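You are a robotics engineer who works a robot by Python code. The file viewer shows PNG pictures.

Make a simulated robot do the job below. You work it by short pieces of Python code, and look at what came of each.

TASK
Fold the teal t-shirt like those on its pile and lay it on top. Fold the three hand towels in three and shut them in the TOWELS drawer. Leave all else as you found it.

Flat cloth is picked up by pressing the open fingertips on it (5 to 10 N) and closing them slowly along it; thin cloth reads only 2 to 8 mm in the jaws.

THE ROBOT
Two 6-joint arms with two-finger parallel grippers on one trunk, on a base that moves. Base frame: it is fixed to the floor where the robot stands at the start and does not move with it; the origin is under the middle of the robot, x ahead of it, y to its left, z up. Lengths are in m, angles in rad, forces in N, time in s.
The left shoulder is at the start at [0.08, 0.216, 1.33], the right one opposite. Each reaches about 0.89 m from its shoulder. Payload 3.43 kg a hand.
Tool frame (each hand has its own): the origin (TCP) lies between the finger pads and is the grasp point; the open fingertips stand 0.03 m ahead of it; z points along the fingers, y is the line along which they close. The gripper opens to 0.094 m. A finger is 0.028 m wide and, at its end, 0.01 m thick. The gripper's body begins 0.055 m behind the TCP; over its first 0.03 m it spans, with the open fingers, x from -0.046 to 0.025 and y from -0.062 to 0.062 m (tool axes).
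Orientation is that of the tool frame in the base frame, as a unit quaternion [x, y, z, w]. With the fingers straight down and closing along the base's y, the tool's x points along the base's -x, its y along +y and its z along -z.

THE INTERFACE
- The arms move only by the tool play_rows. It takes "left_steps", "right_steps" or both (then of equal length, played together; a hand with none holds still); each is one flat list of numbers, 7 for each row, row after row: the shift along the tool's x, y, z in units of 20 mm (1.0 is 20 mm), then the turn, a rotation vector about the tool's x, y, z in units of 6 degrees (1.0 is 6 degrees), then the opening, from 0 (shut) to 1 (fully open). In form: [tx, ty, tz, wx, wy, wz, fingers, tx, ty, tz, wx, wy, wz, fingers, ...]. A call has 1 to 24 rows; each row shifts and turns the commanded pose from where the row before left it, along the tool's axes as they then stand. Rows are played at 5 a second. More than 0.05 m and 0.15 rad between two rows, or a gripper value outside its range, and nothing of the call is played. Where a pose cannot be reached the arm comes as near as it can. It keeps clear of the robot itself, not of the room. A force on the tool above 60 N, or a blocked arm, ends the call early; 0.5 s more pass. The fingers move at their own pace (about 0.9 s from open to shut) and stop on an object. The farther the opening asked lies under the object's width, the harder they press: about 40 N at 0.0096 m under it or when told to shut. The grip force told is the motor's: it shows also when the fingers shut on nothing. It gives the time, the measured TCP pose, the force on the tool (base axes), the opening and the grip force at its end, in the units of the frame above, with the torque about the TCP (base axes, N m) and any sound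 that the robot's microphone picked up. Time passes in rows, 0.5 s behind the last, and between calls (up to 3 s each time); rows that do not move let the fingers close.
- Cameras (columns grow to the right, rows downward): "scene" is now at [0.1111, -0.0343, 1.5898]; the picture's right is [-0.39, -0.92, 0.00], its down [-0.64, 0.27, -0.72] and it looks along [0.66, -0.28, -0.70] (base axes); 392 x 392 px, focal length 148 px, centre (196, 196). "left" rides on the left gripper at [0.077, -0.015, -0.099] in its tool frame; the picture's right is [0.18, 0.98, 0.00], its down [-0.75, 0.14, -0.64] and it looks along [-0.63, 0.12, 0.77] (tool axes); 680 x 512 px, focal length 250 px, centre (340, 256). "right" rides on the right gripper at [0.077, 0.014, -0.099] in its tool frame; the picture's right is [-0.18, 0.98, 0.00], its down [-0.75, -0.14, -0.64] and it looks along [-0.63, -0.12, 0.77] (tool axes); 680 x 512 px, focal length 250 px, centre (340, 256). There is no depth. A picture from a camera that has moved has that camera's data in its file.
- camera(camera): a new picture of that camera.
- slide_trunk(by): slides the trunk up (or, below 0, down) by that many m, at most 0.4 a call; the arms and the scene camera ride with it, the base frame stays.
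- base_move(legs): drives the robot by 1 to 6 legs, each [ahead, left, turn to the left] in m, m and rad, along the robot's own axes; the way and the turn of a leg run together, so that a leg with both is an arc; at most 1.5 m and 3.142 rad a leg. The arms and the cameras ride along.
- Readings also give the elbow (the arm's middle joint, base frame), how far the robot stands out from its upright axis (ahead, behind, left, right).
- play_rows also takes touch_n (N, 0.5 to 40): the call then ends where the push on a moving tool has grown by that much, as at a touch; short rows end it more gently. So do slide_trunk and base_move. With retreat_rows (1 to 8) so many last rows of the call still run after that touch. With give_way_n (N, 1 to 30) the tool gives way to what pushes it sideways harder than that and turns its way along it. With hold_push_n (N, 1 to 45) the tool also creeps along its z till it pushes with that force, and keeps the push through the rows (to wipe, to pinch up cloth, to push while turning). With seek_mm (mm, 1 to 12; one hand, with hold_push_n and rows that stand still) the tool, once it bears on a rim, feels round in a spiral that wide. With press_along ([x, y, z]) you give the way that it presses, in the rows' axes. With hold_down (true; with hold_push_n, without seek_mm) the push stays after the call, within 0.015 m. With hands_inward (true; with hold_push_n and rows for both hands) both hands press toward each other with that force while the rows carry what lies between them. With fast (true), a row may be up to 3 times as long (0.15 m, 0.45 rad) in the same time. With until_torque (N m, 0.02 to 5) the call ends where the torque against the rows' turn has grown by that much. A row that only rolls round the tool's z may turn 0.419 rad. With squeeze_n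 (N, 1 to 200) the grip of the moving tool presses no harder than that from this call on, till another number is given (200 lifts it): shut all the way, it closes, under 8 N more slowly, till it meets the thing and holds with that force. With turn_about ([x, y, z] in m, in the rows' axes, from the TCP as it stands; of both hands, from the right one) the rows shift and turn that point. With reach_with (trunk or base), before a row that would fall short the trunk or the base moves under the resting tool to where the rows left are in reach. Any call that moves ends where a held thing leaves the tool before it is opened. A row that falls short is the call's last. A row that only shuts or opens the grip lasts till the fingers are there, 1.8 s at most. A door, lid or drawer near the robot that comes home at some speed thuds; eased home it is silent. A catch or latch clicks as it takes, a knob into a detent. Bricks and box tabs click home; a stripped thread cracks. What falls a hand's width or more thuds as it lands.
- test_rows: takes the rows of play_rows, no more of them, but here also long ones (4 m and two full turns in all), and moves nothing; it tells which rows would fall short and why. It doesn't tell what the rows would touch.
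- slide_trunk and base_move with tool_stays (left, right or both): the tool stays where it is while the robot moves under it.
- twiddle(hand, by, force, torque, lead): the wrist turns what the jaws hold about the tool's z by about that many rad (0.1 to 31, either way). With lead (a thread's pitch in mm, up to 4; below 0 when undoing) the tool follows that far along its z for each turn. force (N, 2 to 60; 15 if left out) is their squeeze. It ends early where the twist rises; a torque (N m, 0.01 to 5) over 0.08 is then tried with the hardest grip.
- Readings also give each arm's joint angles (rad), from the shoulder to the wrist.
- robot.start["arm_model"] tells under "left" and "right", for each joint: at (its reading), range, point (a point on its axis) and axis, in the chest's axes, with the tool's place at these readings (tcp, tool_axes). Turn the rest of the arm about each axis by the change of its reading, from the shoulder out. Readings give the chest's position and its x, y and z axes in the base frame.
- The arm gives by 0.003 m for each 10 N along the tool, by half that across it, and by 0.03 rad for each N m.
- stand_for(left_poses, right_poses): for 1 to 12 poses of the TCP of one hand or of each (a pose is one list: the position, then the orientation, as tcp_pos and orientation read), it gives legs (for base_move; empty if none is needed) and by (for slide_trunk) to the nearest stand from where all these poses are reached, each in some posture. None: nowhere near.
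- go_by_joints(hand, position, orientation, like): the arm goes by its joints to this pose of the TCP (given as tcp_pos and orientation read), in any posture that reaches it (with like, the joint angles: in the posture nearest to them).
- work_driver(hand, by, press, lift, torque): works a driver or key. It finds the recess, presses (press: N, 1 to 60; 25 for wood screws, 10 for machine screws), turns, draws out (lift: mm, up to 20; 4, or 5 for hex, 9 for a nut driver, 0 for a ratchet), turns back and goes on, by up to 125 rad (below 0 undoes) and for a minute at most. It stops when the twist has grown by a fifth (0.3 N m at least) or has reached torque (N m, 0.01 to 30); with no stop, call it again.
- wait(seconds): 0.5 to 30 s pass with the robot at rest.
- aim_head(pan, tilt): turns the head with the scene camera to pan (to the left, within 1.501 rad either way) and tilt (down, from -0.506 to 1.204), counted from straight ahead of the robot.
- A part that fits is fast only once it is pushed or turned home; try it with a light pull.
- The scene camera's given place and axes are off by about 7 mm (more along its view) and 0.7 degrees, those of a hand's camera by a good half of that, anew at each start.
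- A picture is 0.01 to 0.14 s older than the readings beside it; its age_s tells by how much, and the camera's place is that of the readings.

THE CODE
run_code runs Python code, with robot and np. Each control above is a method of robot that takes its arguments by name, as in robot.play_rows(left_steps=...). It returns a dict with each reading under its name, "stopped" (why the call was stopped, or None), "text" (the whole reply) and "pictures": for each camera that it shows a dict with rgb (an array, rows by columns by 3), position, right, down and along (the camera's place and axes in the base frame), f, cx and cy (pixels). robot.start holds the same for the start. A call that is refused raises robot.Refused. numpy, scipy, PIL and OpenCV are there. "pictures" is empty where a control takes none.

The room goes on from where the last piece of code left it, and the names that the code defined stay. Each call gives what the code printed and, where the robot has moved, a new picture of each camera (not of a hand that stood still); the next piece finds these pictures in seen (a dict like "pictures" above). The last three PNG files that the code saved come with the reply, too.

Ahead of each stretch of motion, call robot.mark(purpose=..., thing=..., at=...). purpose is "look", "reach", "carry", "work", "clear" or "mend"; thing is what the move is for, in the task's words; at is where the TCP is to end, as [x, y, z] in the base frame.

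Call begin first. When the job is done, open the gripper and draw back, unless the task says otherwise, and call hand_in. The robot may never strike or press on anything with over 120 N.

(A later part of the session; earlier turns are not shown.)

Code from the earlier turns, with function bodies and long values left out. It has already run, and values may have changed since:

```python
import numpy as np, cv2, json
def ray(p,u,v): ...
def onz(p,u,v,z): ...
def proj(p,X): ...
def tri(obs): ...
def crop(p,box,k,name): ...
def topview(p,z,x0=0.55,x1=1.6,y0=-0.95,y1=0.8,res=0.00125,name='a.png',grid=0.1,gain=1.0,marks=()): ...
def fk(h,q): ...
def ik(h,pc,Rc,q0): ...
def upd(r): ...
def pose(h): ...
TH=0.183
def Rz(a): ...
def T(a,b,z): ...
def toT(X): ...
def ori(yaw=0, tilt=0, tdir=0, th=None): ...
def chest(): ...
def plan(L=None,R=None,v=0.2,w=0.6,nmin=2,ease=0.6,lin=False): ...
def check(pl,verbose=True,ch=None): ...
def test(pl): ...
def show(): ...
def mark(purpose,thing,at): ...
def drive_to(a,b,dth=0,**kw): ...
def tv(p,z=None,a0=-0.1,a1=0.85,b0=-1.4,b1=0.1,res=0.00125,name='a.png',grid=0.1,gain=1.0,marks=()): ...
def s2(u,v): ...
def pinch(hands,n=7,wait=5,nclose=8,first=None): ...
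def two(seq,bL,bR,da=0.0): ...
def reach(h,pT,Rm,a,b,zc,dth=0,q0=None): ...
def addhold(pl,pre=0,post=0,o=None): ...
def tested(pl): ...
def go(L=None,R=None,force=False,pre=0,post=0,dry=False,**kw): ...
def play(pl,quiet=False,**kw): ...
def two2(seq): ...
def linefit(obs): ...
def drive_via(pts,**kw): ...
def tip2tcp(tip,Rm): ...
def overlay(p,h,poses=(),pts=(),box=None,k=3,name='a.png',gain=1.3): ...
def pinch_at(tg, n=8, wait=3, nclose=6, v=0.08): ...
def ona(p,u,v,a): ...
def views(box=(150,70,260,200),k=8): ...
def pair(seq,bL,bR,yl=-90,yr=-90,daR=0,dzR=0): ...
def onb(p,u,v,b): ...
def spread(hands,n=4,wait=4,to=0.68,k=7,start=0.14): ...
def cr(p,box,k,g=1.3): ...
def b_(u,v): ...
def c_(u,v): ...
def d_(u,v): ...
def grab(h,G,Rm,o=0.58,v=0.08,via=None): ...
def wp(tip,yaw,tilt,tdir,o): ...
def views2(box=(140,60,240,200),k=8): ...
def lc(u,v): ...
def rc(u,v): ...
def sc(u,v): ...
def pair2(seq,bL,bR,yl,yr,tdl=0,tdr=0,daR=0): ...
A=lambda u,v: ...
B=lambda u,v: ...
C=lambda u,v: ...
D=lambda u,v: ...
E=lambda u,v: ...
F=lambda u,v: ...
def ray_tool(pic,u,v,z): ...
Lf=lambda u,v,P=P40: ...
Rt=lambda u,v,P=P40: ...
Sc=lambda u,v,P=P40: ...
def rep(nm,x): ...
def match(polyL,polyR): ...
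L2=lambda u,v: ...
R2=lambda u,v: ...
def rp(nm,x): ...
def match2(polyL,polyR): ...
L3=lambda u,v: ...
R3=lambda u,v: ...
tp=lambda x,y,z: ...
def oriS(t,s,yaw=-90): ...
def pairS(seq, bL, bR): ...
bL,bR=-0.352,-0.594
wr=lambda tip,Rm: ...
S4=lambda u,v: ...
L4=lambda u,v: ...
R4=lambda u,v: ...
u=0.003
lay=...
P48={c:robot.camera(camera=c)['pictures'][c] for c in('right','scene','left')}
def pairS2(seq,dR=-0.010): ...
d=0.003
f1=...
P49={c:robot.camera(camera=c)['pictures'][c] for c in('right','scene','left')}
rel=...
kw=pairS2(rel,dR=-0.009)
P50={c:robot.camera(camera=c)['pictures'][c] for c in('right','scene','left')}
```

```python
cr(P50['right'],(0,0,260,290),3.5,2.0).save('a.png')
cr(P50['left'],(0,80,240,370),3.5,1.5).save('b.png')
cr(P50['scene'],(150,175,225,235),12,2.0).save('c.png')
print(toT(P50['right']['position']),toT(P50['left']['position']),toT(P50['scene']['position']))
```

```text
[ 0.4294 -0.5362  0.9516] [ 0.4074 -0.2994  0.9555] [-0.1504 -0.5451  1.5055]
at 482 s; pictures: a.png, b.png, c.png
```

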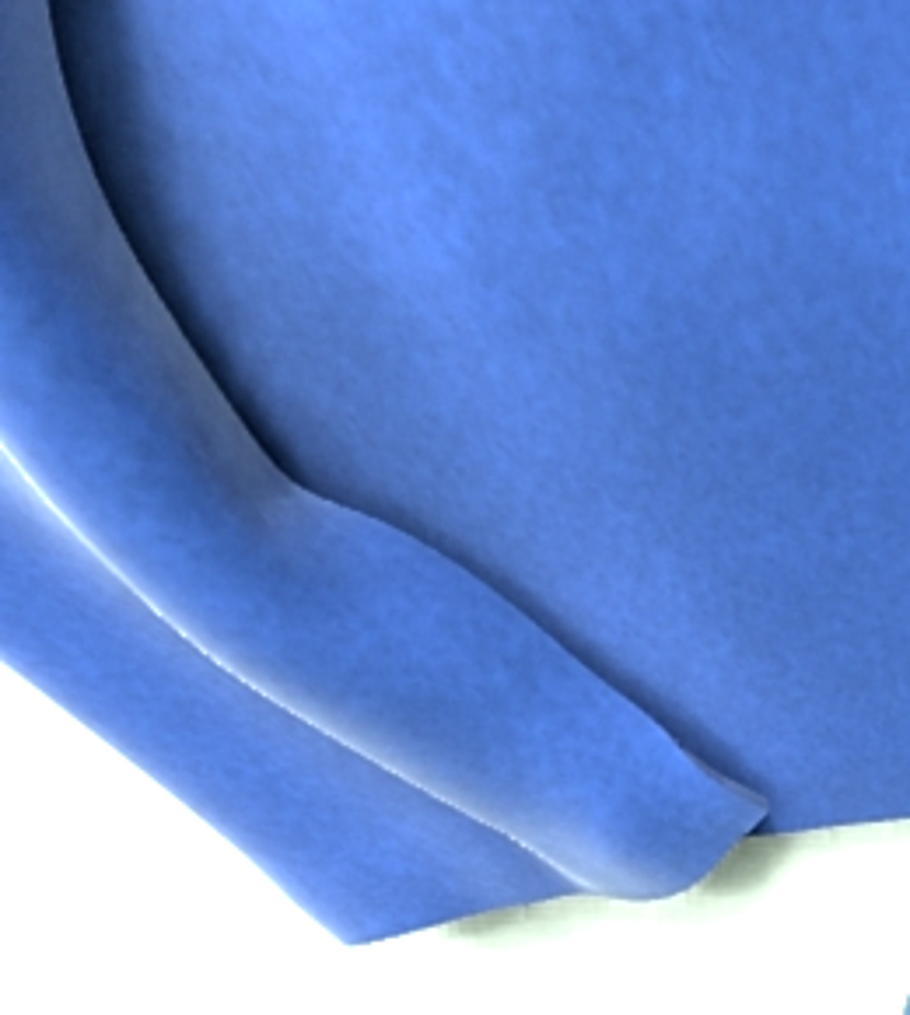

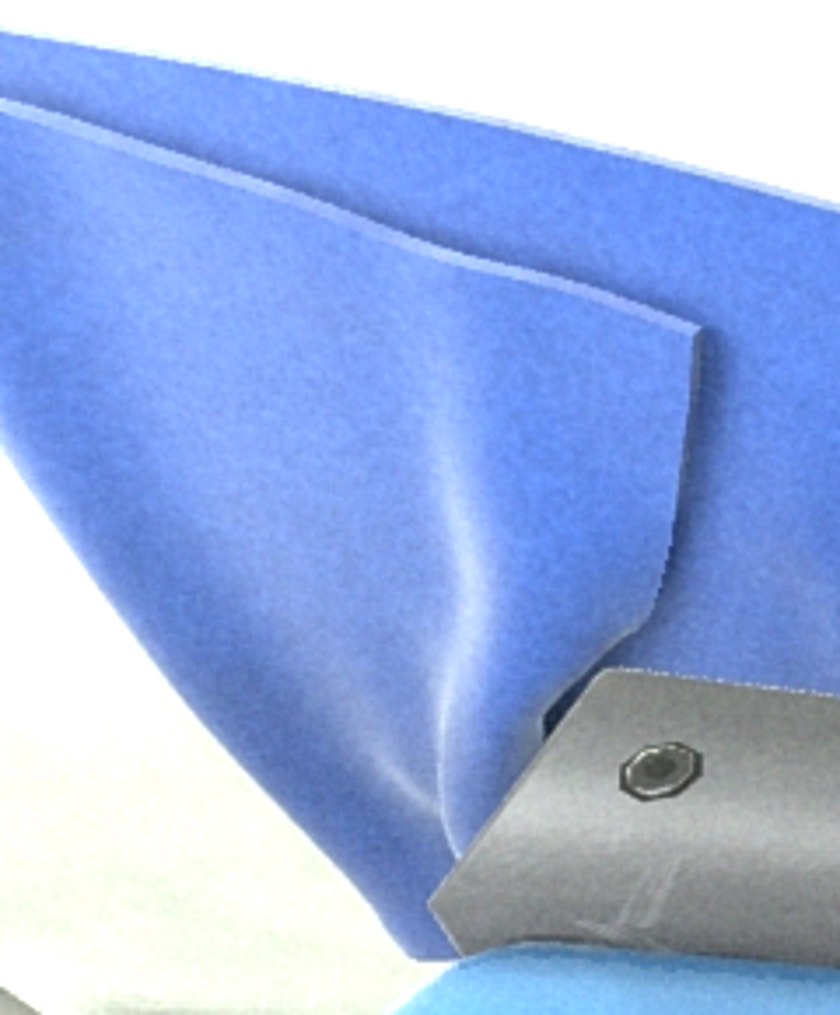

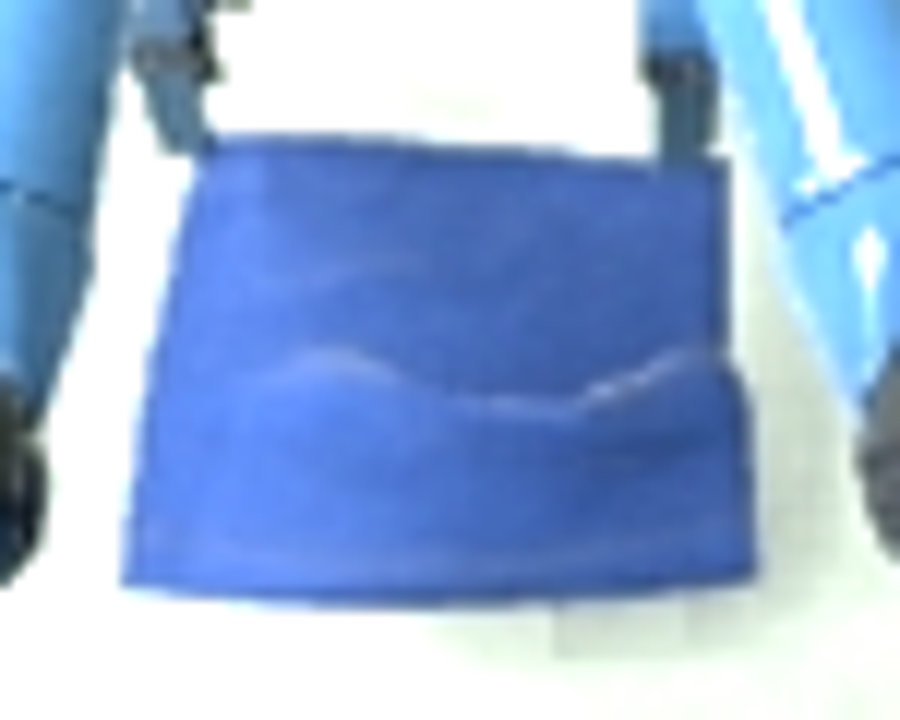

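```python
for z in (0.789,0.795,0.80):
    print(z,'L',toT(onz(P50['left'],200,174.3,z)),'R',toT(onz(P50['right'],219.4,230.9,z)),'Rhem',toT(onz(P50['right'],194,211,z)),'Lhem',toT(onz(P50['left'],186,254,z)),'Lside',toT(onz(P50['left'],120,150,z)))
print('base L edge',toT(onz(P50['left'],200,132,0.785)),'base R edge',toT(onz(P50['right'],230,237,0.785)))
X,e=tri([(P50['right'],219.4,230.9),(P50['scene'],150+715/12,175+350/12)]);print(toT(X),e)
X,e=tri([(P50['right'],83,139),(P50['scene'],150+565/12,175+410/12)]);print('kink',toT(X),e)
```

```text
0.789 L [ 0.3252 -0.3841  0.789 ] R [ 0.3144 -0.6286  0.789 ] Rhem [ 0.3047 -0.6087  0.789 ] Lhem [ 0.301  -0.4611  0.789 ] Lside [ 0.2772 -0.3769  0.789 ]
0.795 L [ 0.3281 -0.3811  0.795 ] R [ 0.3186 -0.6252  0.795 ] Rhem [ 0.3093 -0.606   0.795 ] Lhem [ 0.3049 -0.4552  0.795 ] Lside [ 0.2819 -0.3741  0.795 ]
0.8 L [ 0.3306 -0.3785  0.8   ] R [ 0.3222 -0.6224  0.8   ] Rhem [ 0.3131 -0.6038  0.8   ] Lhem [ 0.3081 -0.4504  0.8   ] Lside [ 0.2858 -0.3718  0.8   ]
base L edge [ 0.3279 -0.3574  0.785 ] base R edge [ 0.3171 -0.6381  0.785 ]
[ 0.31   -0.6294  0.7832] [array([-1.8, -2.5]), array([ 0.4, -0.2])]
kink [ 0.2699 -0.5521  0.7931] [array([3. , 3.8]), array([-0.4,  0. ])]
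at 482 s; pictures: none, as the robot has not moved
```

```python
cl=toT(onz(P50['left'],378,178,0.785));cr_=toT(onz(P50['right'],360,227,0.785));print(cl,cr_)
e=(cr_-cl)/np.linalg.norm(cr_-cl);nn=np.array([e[1],-e[0],0]);nn*=-np.sign(nn[0]);ang=np.degrees(np.arctan2(e[0],-e[1]));print(e,nn,ang)
tl=cl+0.021*e+0.022*nn;tr=cr_-0.021*e+0.022*nn;print(tl,tr,np.linalg.norm(tl-tr))
Rm=ori(-90+ang,0,0);print(Rm[:,1]@Rz(TH))
tl[2]=tr[2]=0.790
mark('mend','blue hand towel: pinch the far corners to shake the roll out',tip2tcp(tl,Rm))
r=pinch_at({'left':(tip2tcp(tl,Rm),Rm),'right':(tip2tcp(tr,Rm),Rm)},n=8,wait=3,nclose=6)
```

```text
[ 0.4465 -0.3655  0.785 ] [ 0.4235 -0.6482  0.785 ]
[-0.081  -0.9967  0.    ] [-0.9967  0.081   0.    ] -4.64822836874005
[ 0.4228 -0.3846  0.785 ] [ 0.4033 -0.6255  0.785 ] 0.24167608040955119
[ 0.9967 -0.081   0.    ]
left T [ 0.4224 -0.3844  0.8135] F [0.7, 0.4, 7.3] w 0.0042 g 39.8
right T [ 0.4021 -0.6247  0.8135] F [-1.3, -0.5, 8.8] w 0.004 g 40.0
at 495 s; pictures: scene, right, left
```

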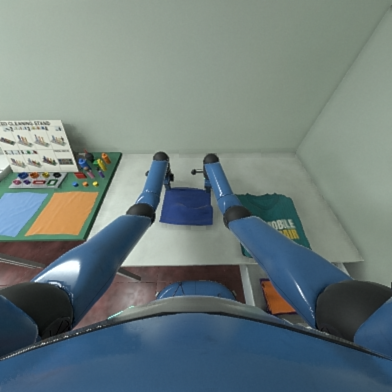

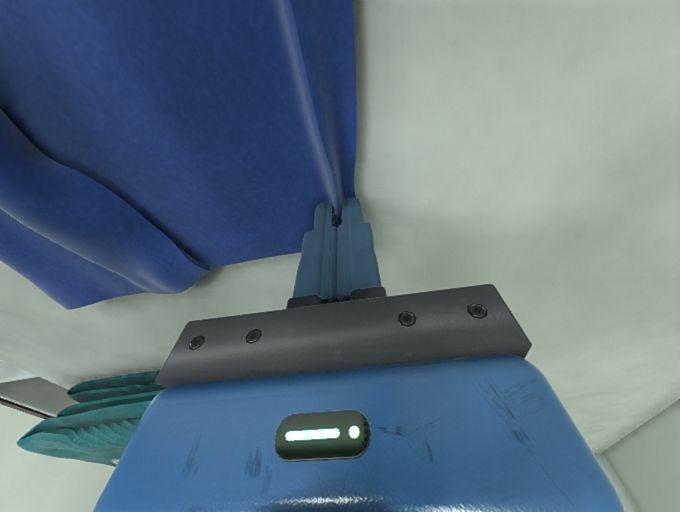

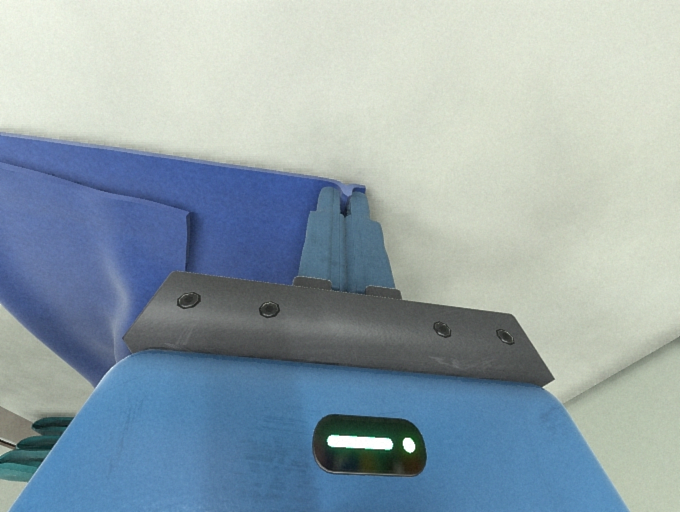

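```python
bL,bR=-0.378,-0.618
Ls=[wp((0.425,-0.383,0.86),-93,8,0,0),wp((0.435,-0.380,1.02),-91,28,0,0),wp((0.455,bL,1.195),-90,48,0,0)]
Rs=[wp((0.412,-0.623,0.86),-93,8,0,0),wp((0.432,-0.620,1.02),-91,28,0,0),wp((0.455,bR,1.195),-90,48,0,0)]
mark('mend','blue hand towel: let it hang out straight',Ls[-1][0])
r=go(L=Ls,R=Rs,v=0.17,post=3)
P51={c:robot.camera(camera=c)['pictures'][c] for c in('right','scene','left')}
cr(P51['scene'],(130,60,270,200),6,1.5).save('a.png')
```

```text
left rows 14 maxerr 0.0000 [] elbow zmin 1.005 maxdq 0.15 qend [-0.1   0.92  0.    1.84 -0.08 -1.93 -1.53]
right rows 14 maxerr 0.0000 [] elbow zmin 1.011 maxdq 0.13 qend [-0.3   0.95  0.    1.76 -0.23 -1.89  1.7 ]
left T [ 0.4361 -0.3791  1.2099] F [2.0, -0.6, -1.4] w 0.004 g 39.7
right T [ 0.4343 -0.617   1.2102] F [-3.8, 1.0, -3.5] w 0.0037 g 39.7
at 499 s; pictures: scene, right, left, a.png
```

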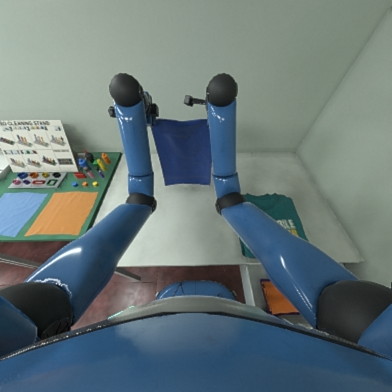

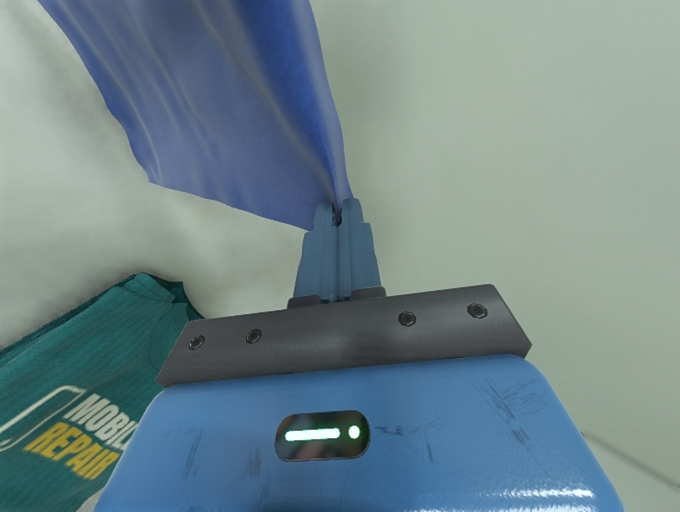

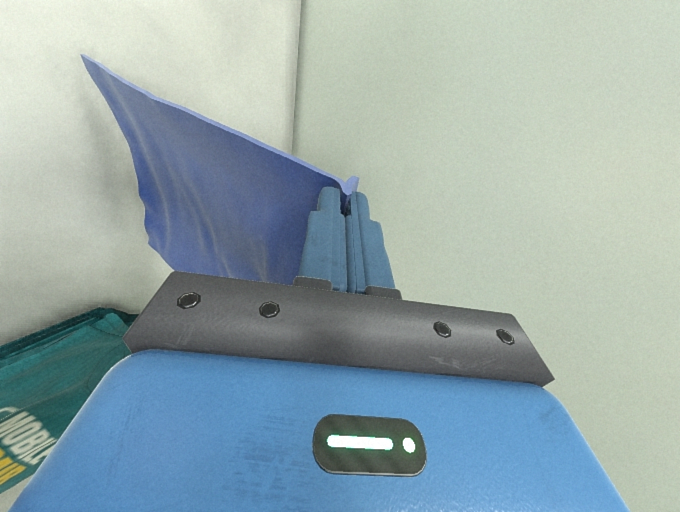

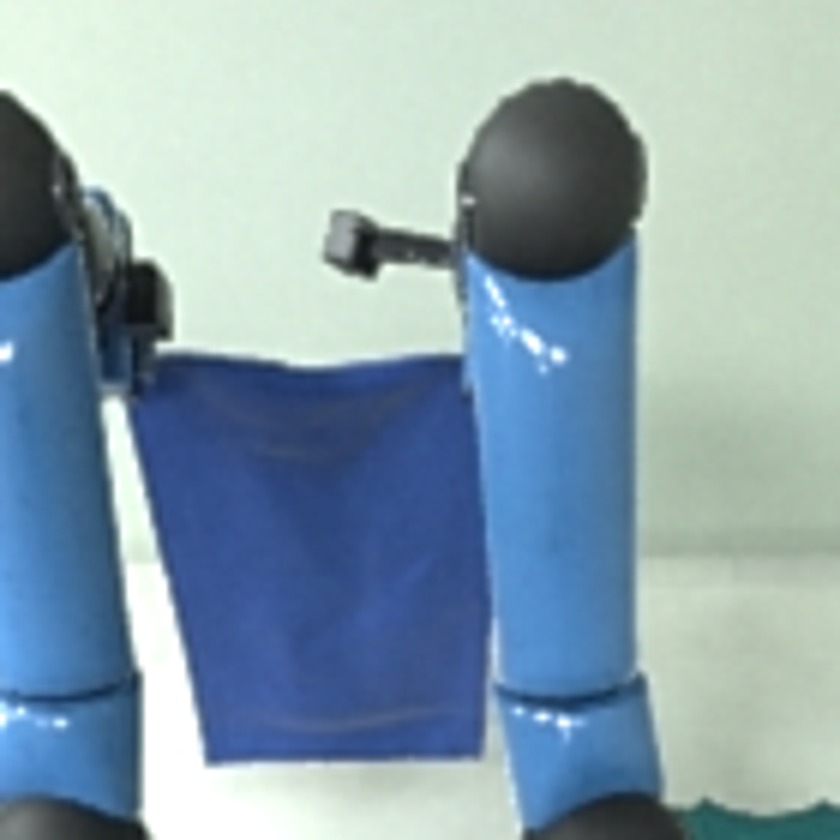

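```python
P52={c:robot.camera(camera=c)['pictures'][c] for c in('right','scene','left')}
cr(P52['scene'],(130,60,270,200),6,1.5).save('a.png')
cr(P52['left'],(60,30,400,300),3,1.2).save('b.png')
cr(P52['right'],(30,0,400,260),2.5,1.2).save('c.png')
```

```text
at 502 s; pictures: a.png, b.png, c.png
```

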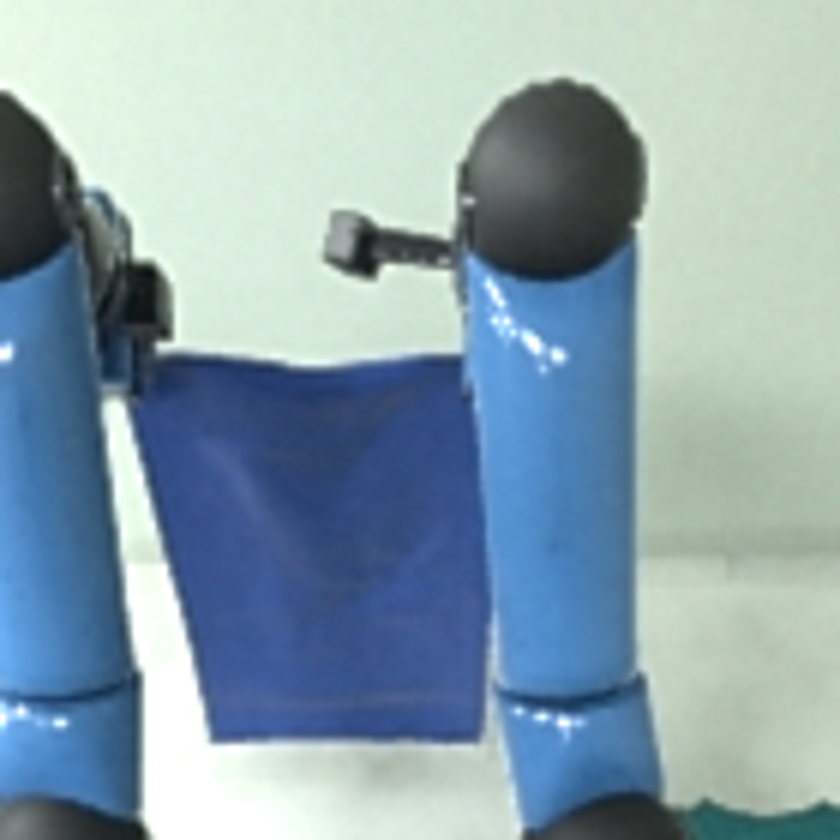

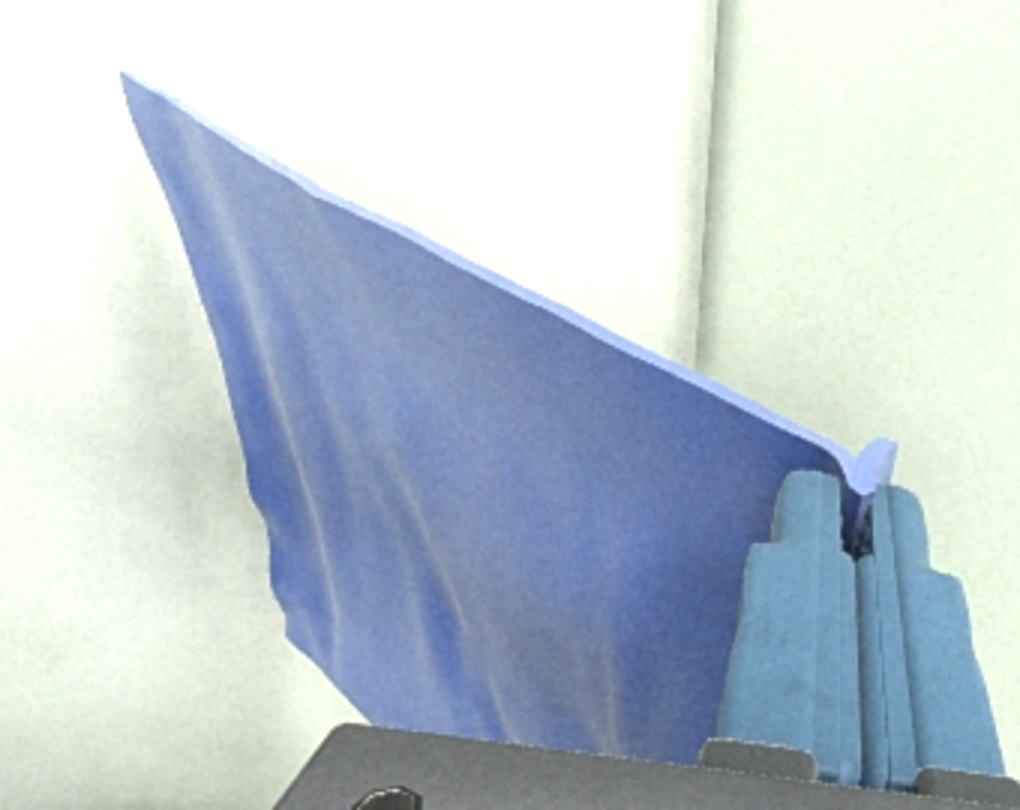

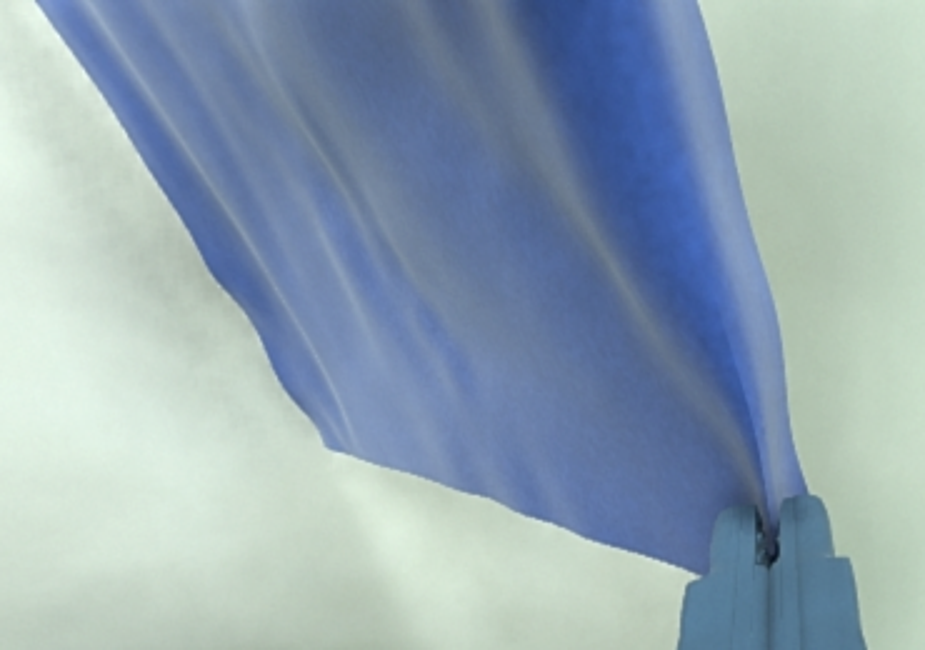

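```python
lay=[(0.425,1.155,47,0),(0.277,1.012,41,0),(0.167,0.908,30,0),(0.139,0.884,26,0)]
kw=pair2(lay,bL,bR,-90,-90)
mark('mend','blue hand towel: lay it flat again',kw['L'][-1][0])
r=go(**kw,v=0.15)
P53={c:robot.camera(camera=c)['pictures'][c] for c in('right','scene','left')}
tv(P53['scene'],0.785,0.0,0.6,-0.8,-0.2,0.0008,'a.png',0.05,1.3)
tv(P53['left'],0.785,0.0,0.6,-0.8,-0.2,0.0008,'b.png',0.05,1.2)
tv(P53['right'],0.785,0.0,0.6,-0.8,-0.2,0.0008,'c.png',0.05,1.2)
```

```text
left rows 17 maxerr 0.0005 [] elbow zmin 0.895 maxdq 0.08 qend [-0.22 -0.19  0.    2.55 -0.1  -1.91 -1.4 ]
right rows 17 maxerr 0.0000 [] elbow zmin 0.895 maxdq 0.08 qend [-0.59 -0.08  0.    2.44 -0.26 -1.96  2.  ]
left T [ 0.1256 -0.3774  0.9114] F [2.5, -0.6, 0.0] w 0.004 g 40.0
right T [ 0.1248 -0.6197  0.9121] F [-2.5, 0.9, 0.9] w 0.0037 g 40.3
at 507 s; pictures: scene, right, left, a.png, b.png, c.png
```

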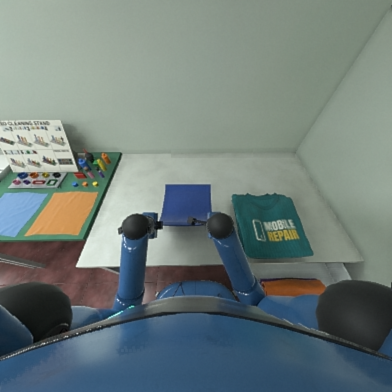

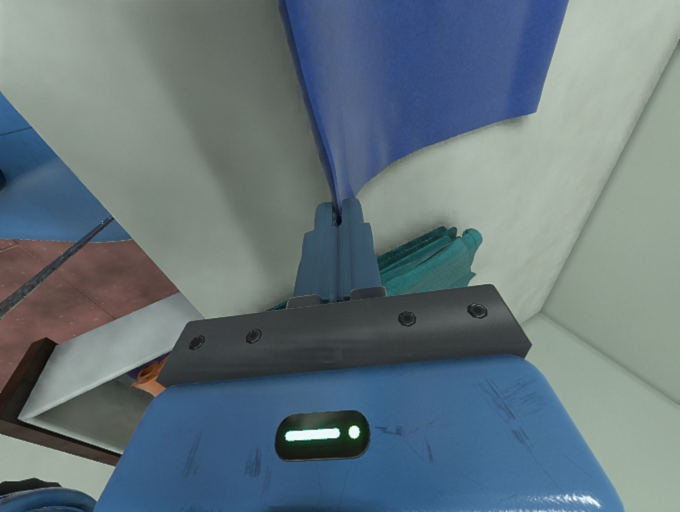

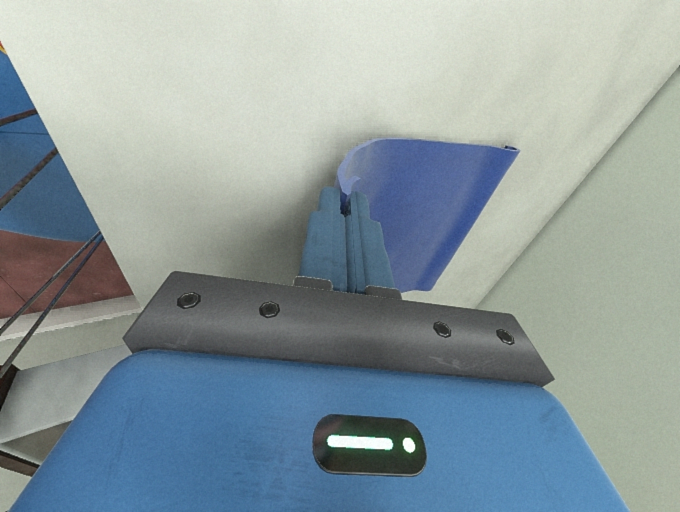

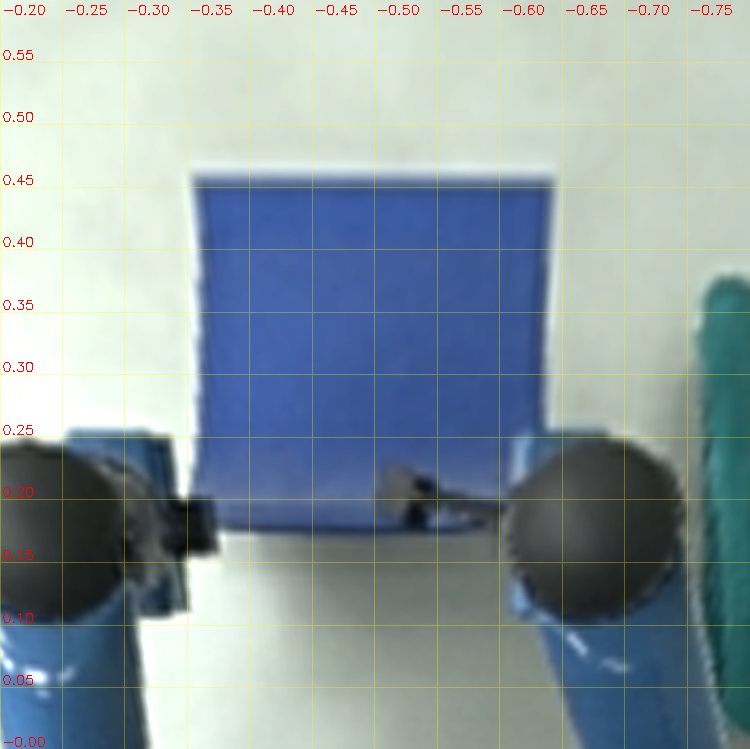

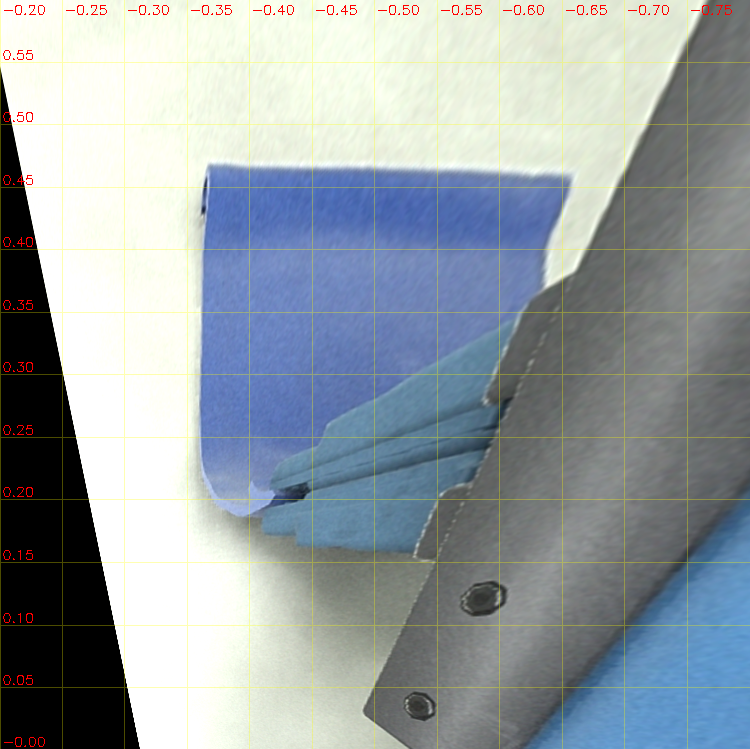

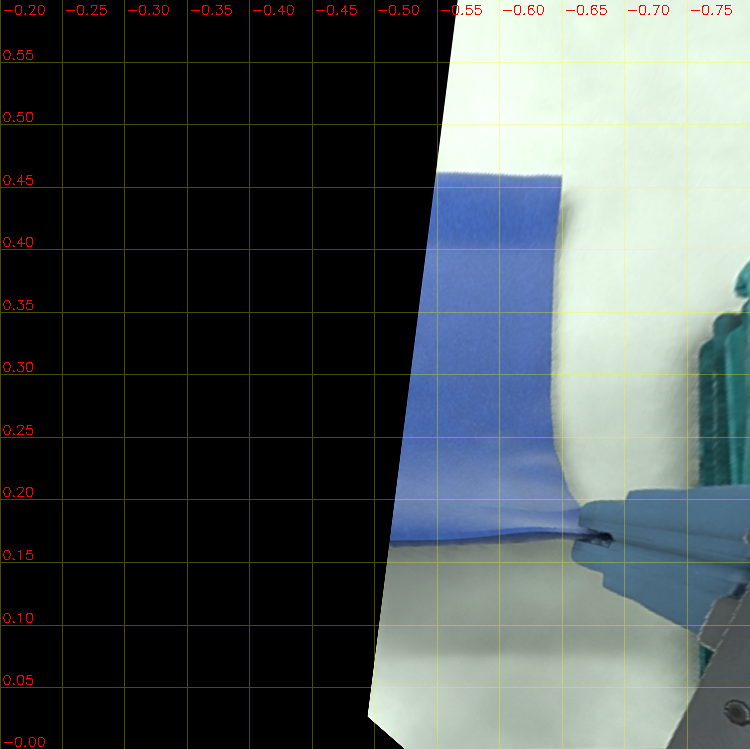

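```python
cr(P53['left'],(450,120,540,190),11,1.2).save('a.png')
cr(P53['right'],(470,70,570,150),10,1.6).save('b.png')
print(toT(P53['left']['position']),toT(P53['right']['position']))
for nm,x in dict(R=[(P53['left'],429,290.5),(P53['right'],537,112)]).items():
    X,e=tri(x);print(nm,toT(X),e)
```

```text
[ 0.0699 -0.3001  0.9958] [ 0.0946 -0.5415  1.0081]
R [ 0.4437 -0.6454  0.7926] [array([1.1, 0.5]), array([-2.5,  0.3])]
at 507 s; pictures: a.png, b.png
```

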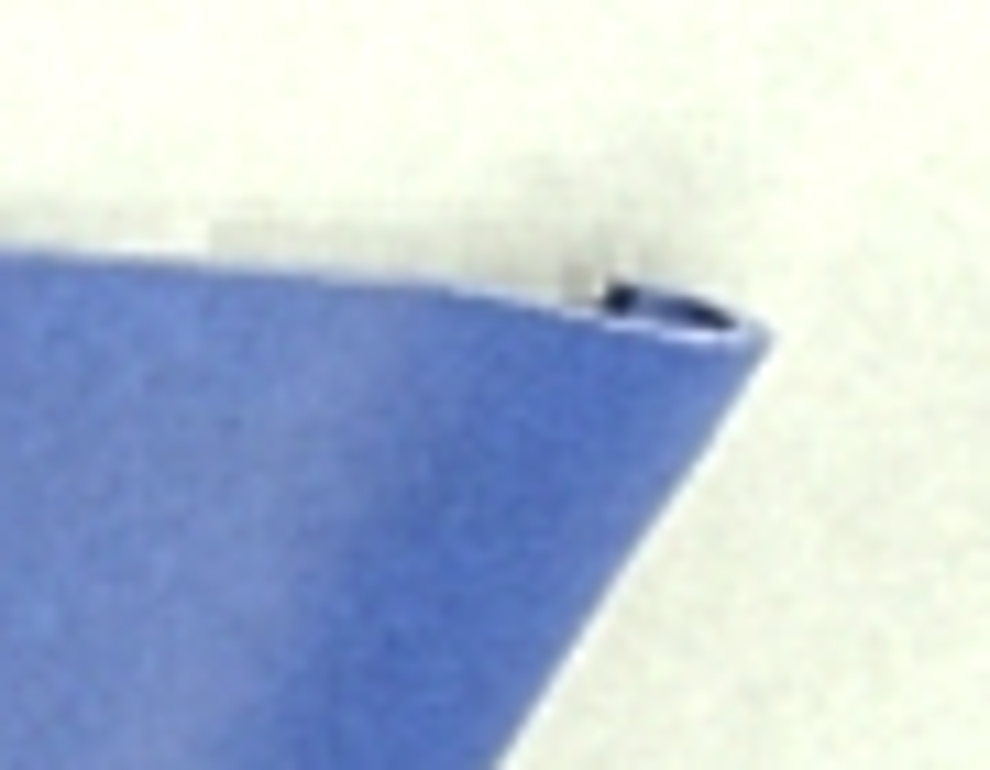

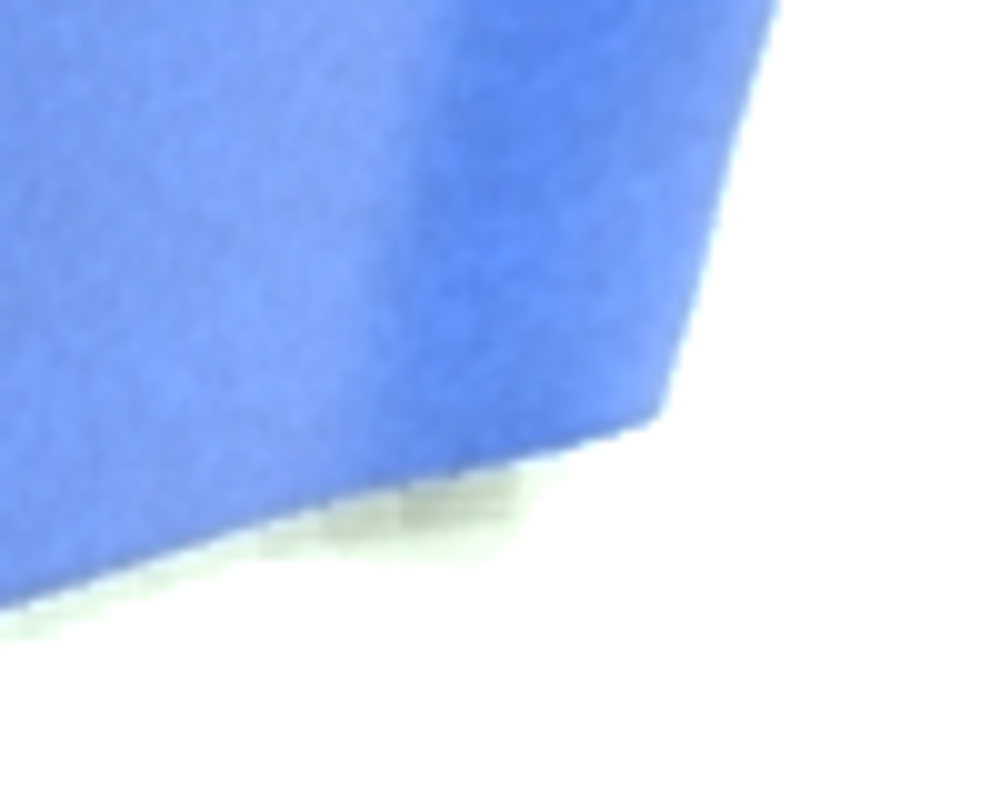

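```python
d=0.026
f1=[(0.175+d,0.876,25,0),(0.228+d,0.848,18,0),(0.254+d,0.816,11,0),(0.26+d,0.800,6,0)]
kw=pair2(f1,bL-0.003,bR-0.004,-90,-90,daR=-0.003)
mark('work','fold the near third of the blue hand towel over',kw['L'][-1][0])
r=go(**kw,v=0.12)
P54={c:robot.camera(camera=c)['pictures'][c] for c in('right','scene','left')}
tv(P54['scene'],0.787,0.0,0.6,-0.8,-0.2,0.0008,'a.png',0.05,1.3)
tv(P54['left'],0.787,0.1,0.5,-0.7,-0.25,0.0006,'b.png',0.05,1.2)
tv(P54['right'],0.787,0.1,0.5,-0.7,-0.25,0.0006,'c.png',0.05,1.4)
```

```text
left rows 10 maxerr 0.0000 [] elbow zmin 0.895 maxdq 0.12 qend [-0.11  0.3   0.    1.74 -0.01 -1.93 -1.46]
right rows 10 maxerr 0.0000 [] elbow zmin 0.895 maxdq 0.12 qend [-0.31  0.34  0.    1.67 -0.03 -1.91  1.86]
left T [ 0.2834 -0.3807  0.8313] F [0.5, -1.0, 0.0] w 0.0037 g 39.6
right T [ 0.2802 -0.6217  0.8303] F [-1.5, 0.0, 0.4] w 0.0037 g 40.3
at 509 s; pictures: scene, right, left, a.png, b.png, c.png
```

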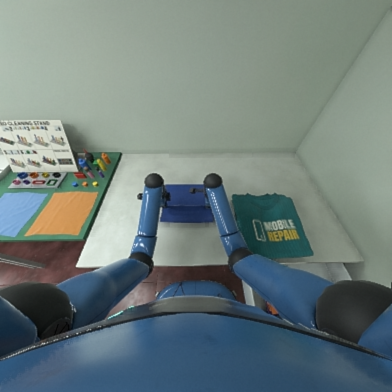

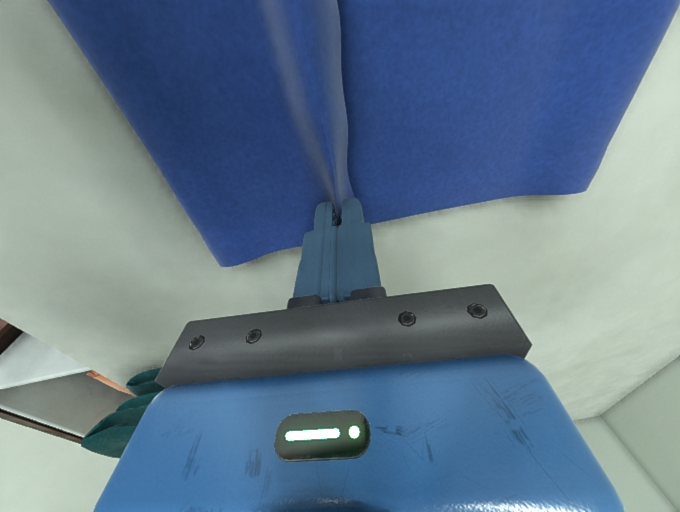

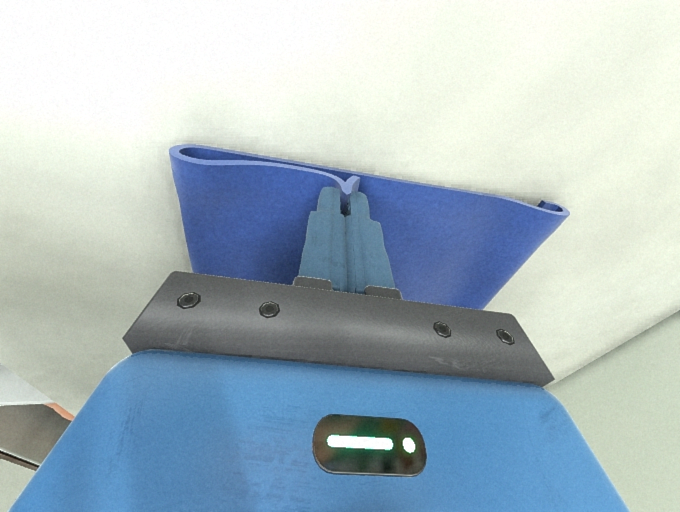

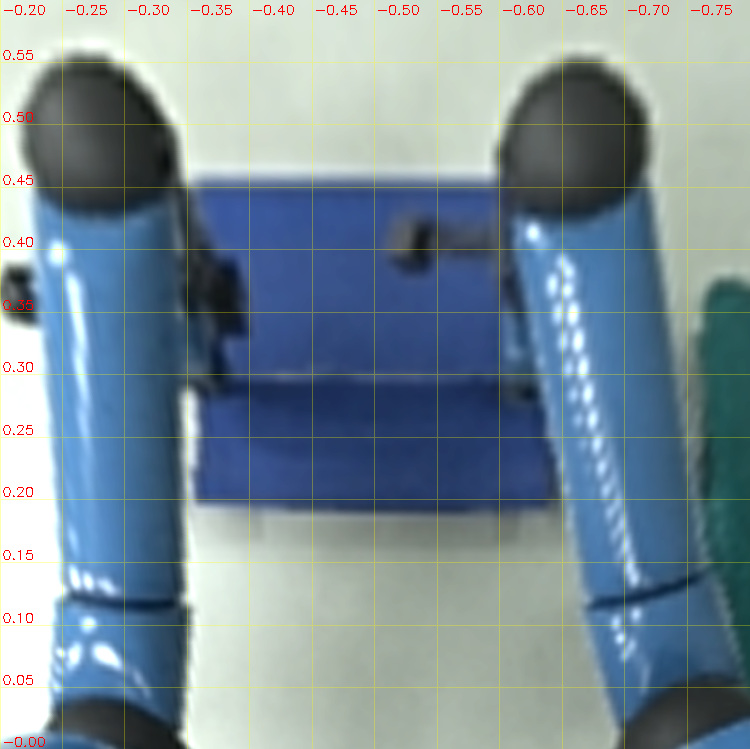

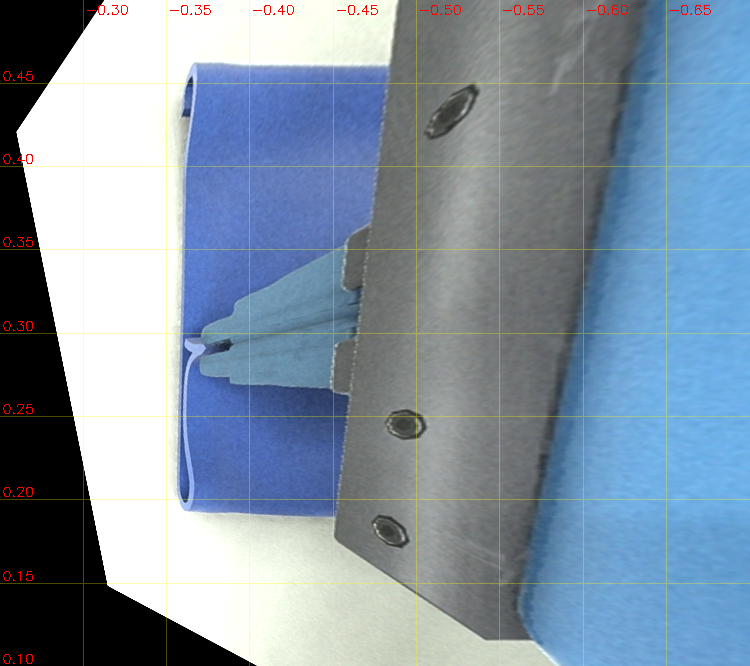

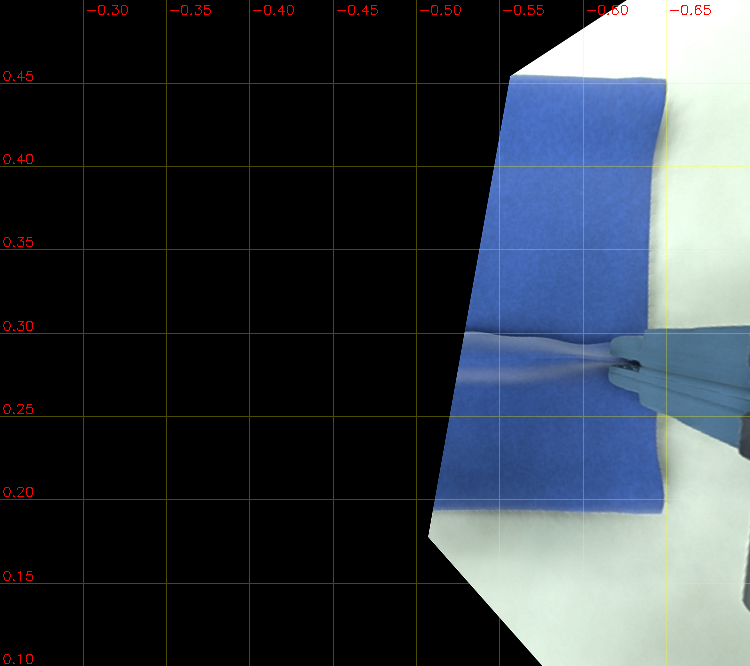

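```python
kw=pair2([(0.283,0.792,2,0)],bL-0.003,bR-0.004,-90,-90,daR=-0.002)
r=go(**kw,v=0.05,ease=0.2)
if r and not r['stopped']: r=spread(['left','right'],n=4,wait=3,to=0.42,k=5,start=0.05)
P55={c:robot.camera(camera=c)['pictures'][c] for c in('right','left')}
cr(P55['left'],(150,120,450,260),3.5,1.3).save('a.png')
```

```text
left rows 2 maxerr 0.0000 [] elbow zmin 0.924 maxdq 0.04 qend [-0.11  0.32  0.    1.68 -0.   -1.97 -1.46]
right rows 2 maxerr 0.0000 [] elbow zmin 0.931 maxdq 0.04 qend [-0.3   0.37  0.    1.6  -0.01 -1.94  1.86]
left T [ 0.2817 -0.3808  0.8215] F [0.7, -0.4, 1.3] w 0.0037 g 39.6
right T [ 0.2804 -0.6215  0.8226] F [-1.0, 0.8, 1.0] w 0.0037 g 40.1
left T [ 0.2817 -0.3808  0.8199] F [0.9, 0.2, 2.3] w 0.0398 g 0.0
right T [ 0.2801 -0.6213  0.8178] F [0.6, -0.4, 3.5] w 0.0392 g 0.1
at 527 s; pictures: scene, right, left, a.png
```

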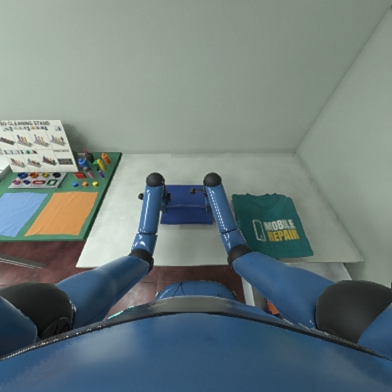

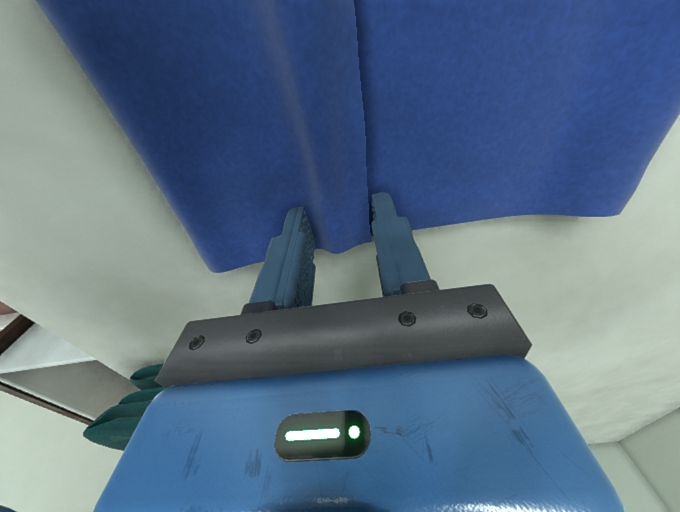

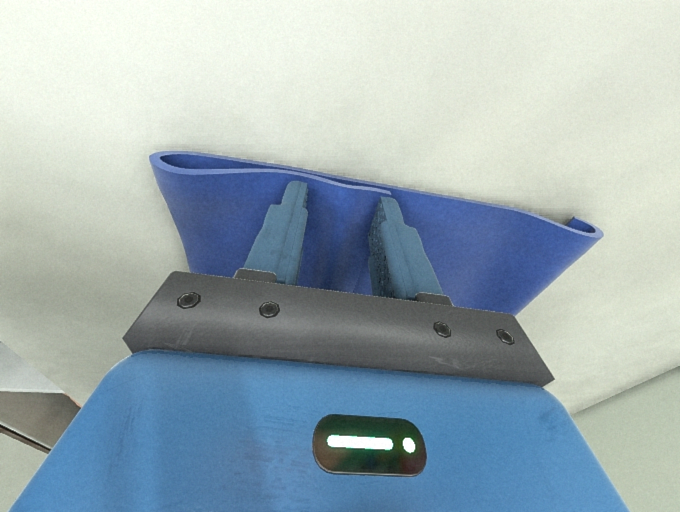

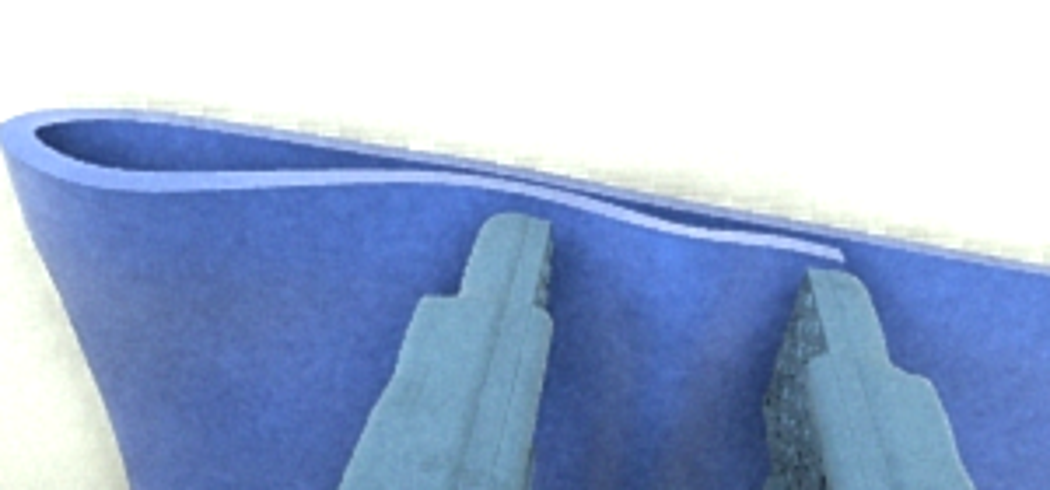

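```python
fl=toT(onz(P55['left'],603,234,0.790));fr=toT(onz(P55['right'],620,213,0.790));print(fl,fr)
print('hemL',toT(onz(P55['left'],573,219,0.784)),'near fold',toT(onz(P55['left'],150,158,0.789)),toT(onz(P55['right'],213,272,0.789)),'flap hem',toT(onz(P55['left'],391,193,0.789)),toT(onz(P55['right'],358,20,0.79)))
Ls=[wp((0.30,-0.381,0.815),-90,2,0,0.42),wp((0.37,-0.382,0.832),-90,1,0,0.38),wp((fl[0]-0.014,-0.384,0.818),-90,0,0,0.35)]
Rs=[wp((0.298,-0.622,0.815),-90,2,0,0.42),wp((0.368,-0.622,0.832),-90,1,0,0.38),wp((fr[0]-0.014,-0.622,0.818),-90,0,0,0.35)]
mark('reach','far corners of the blue hand towel',Ls[-1][0])
r=go(L=Ls,R=Rs,v=0.15)
P56={c:robot.camera(camera=c)['pictures'][c] for c in('right','scene','left')}
tv(P56['left'],0.789,0.1,0.5,-0.7,-0.25,0.0006,'b.png',0.05,1.2)
tv(P56['right'],0.789,0.1,0.5,-0.7,-0.25,0.0006,'c.png',0.05,1.4)
cr(P56['left'],(260,130,440,250),5,1.3).save('a.png')
```

```text
[ 0.457 -0.365  0.79 ] [ 0.4477 -0.6495  0.79  ]
hemL [ 0.4349 -0.3607  0.784 ] near fold [ 0.1821 -0.364   0.789 ] [ 0.1872 -0.6445  0.789 ] flap hem [ 0.3084 -0.3614  0.789 ] [ 0.3028 -0.5368  0.79  ]
left rows 9 maxerr 0.0000 [] elbow zmin 0.928 maxdq 0.18 qend [-0.08  0.88  0.    0.79 -0.   -1.67 -1.48]
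right rows 9 maxerr 0.0000 [] elbow zmin 0.935 maxdq 0.17 qend [-0.23  0.91  0.    0.73  0.   -1.64  1.79]
left T [ 0.4432 -0.3846  0.8475] F [1.3, -0.3, -0.8] w 0.0328 g 0.1
right T [ 0.4335 -0.6225  0.8461] F [-1.9, -0.5, -0.8] w 0.0332 g 0.0
at 529 s; pictures: scene, right, left, b.png, c.png, a.png
```

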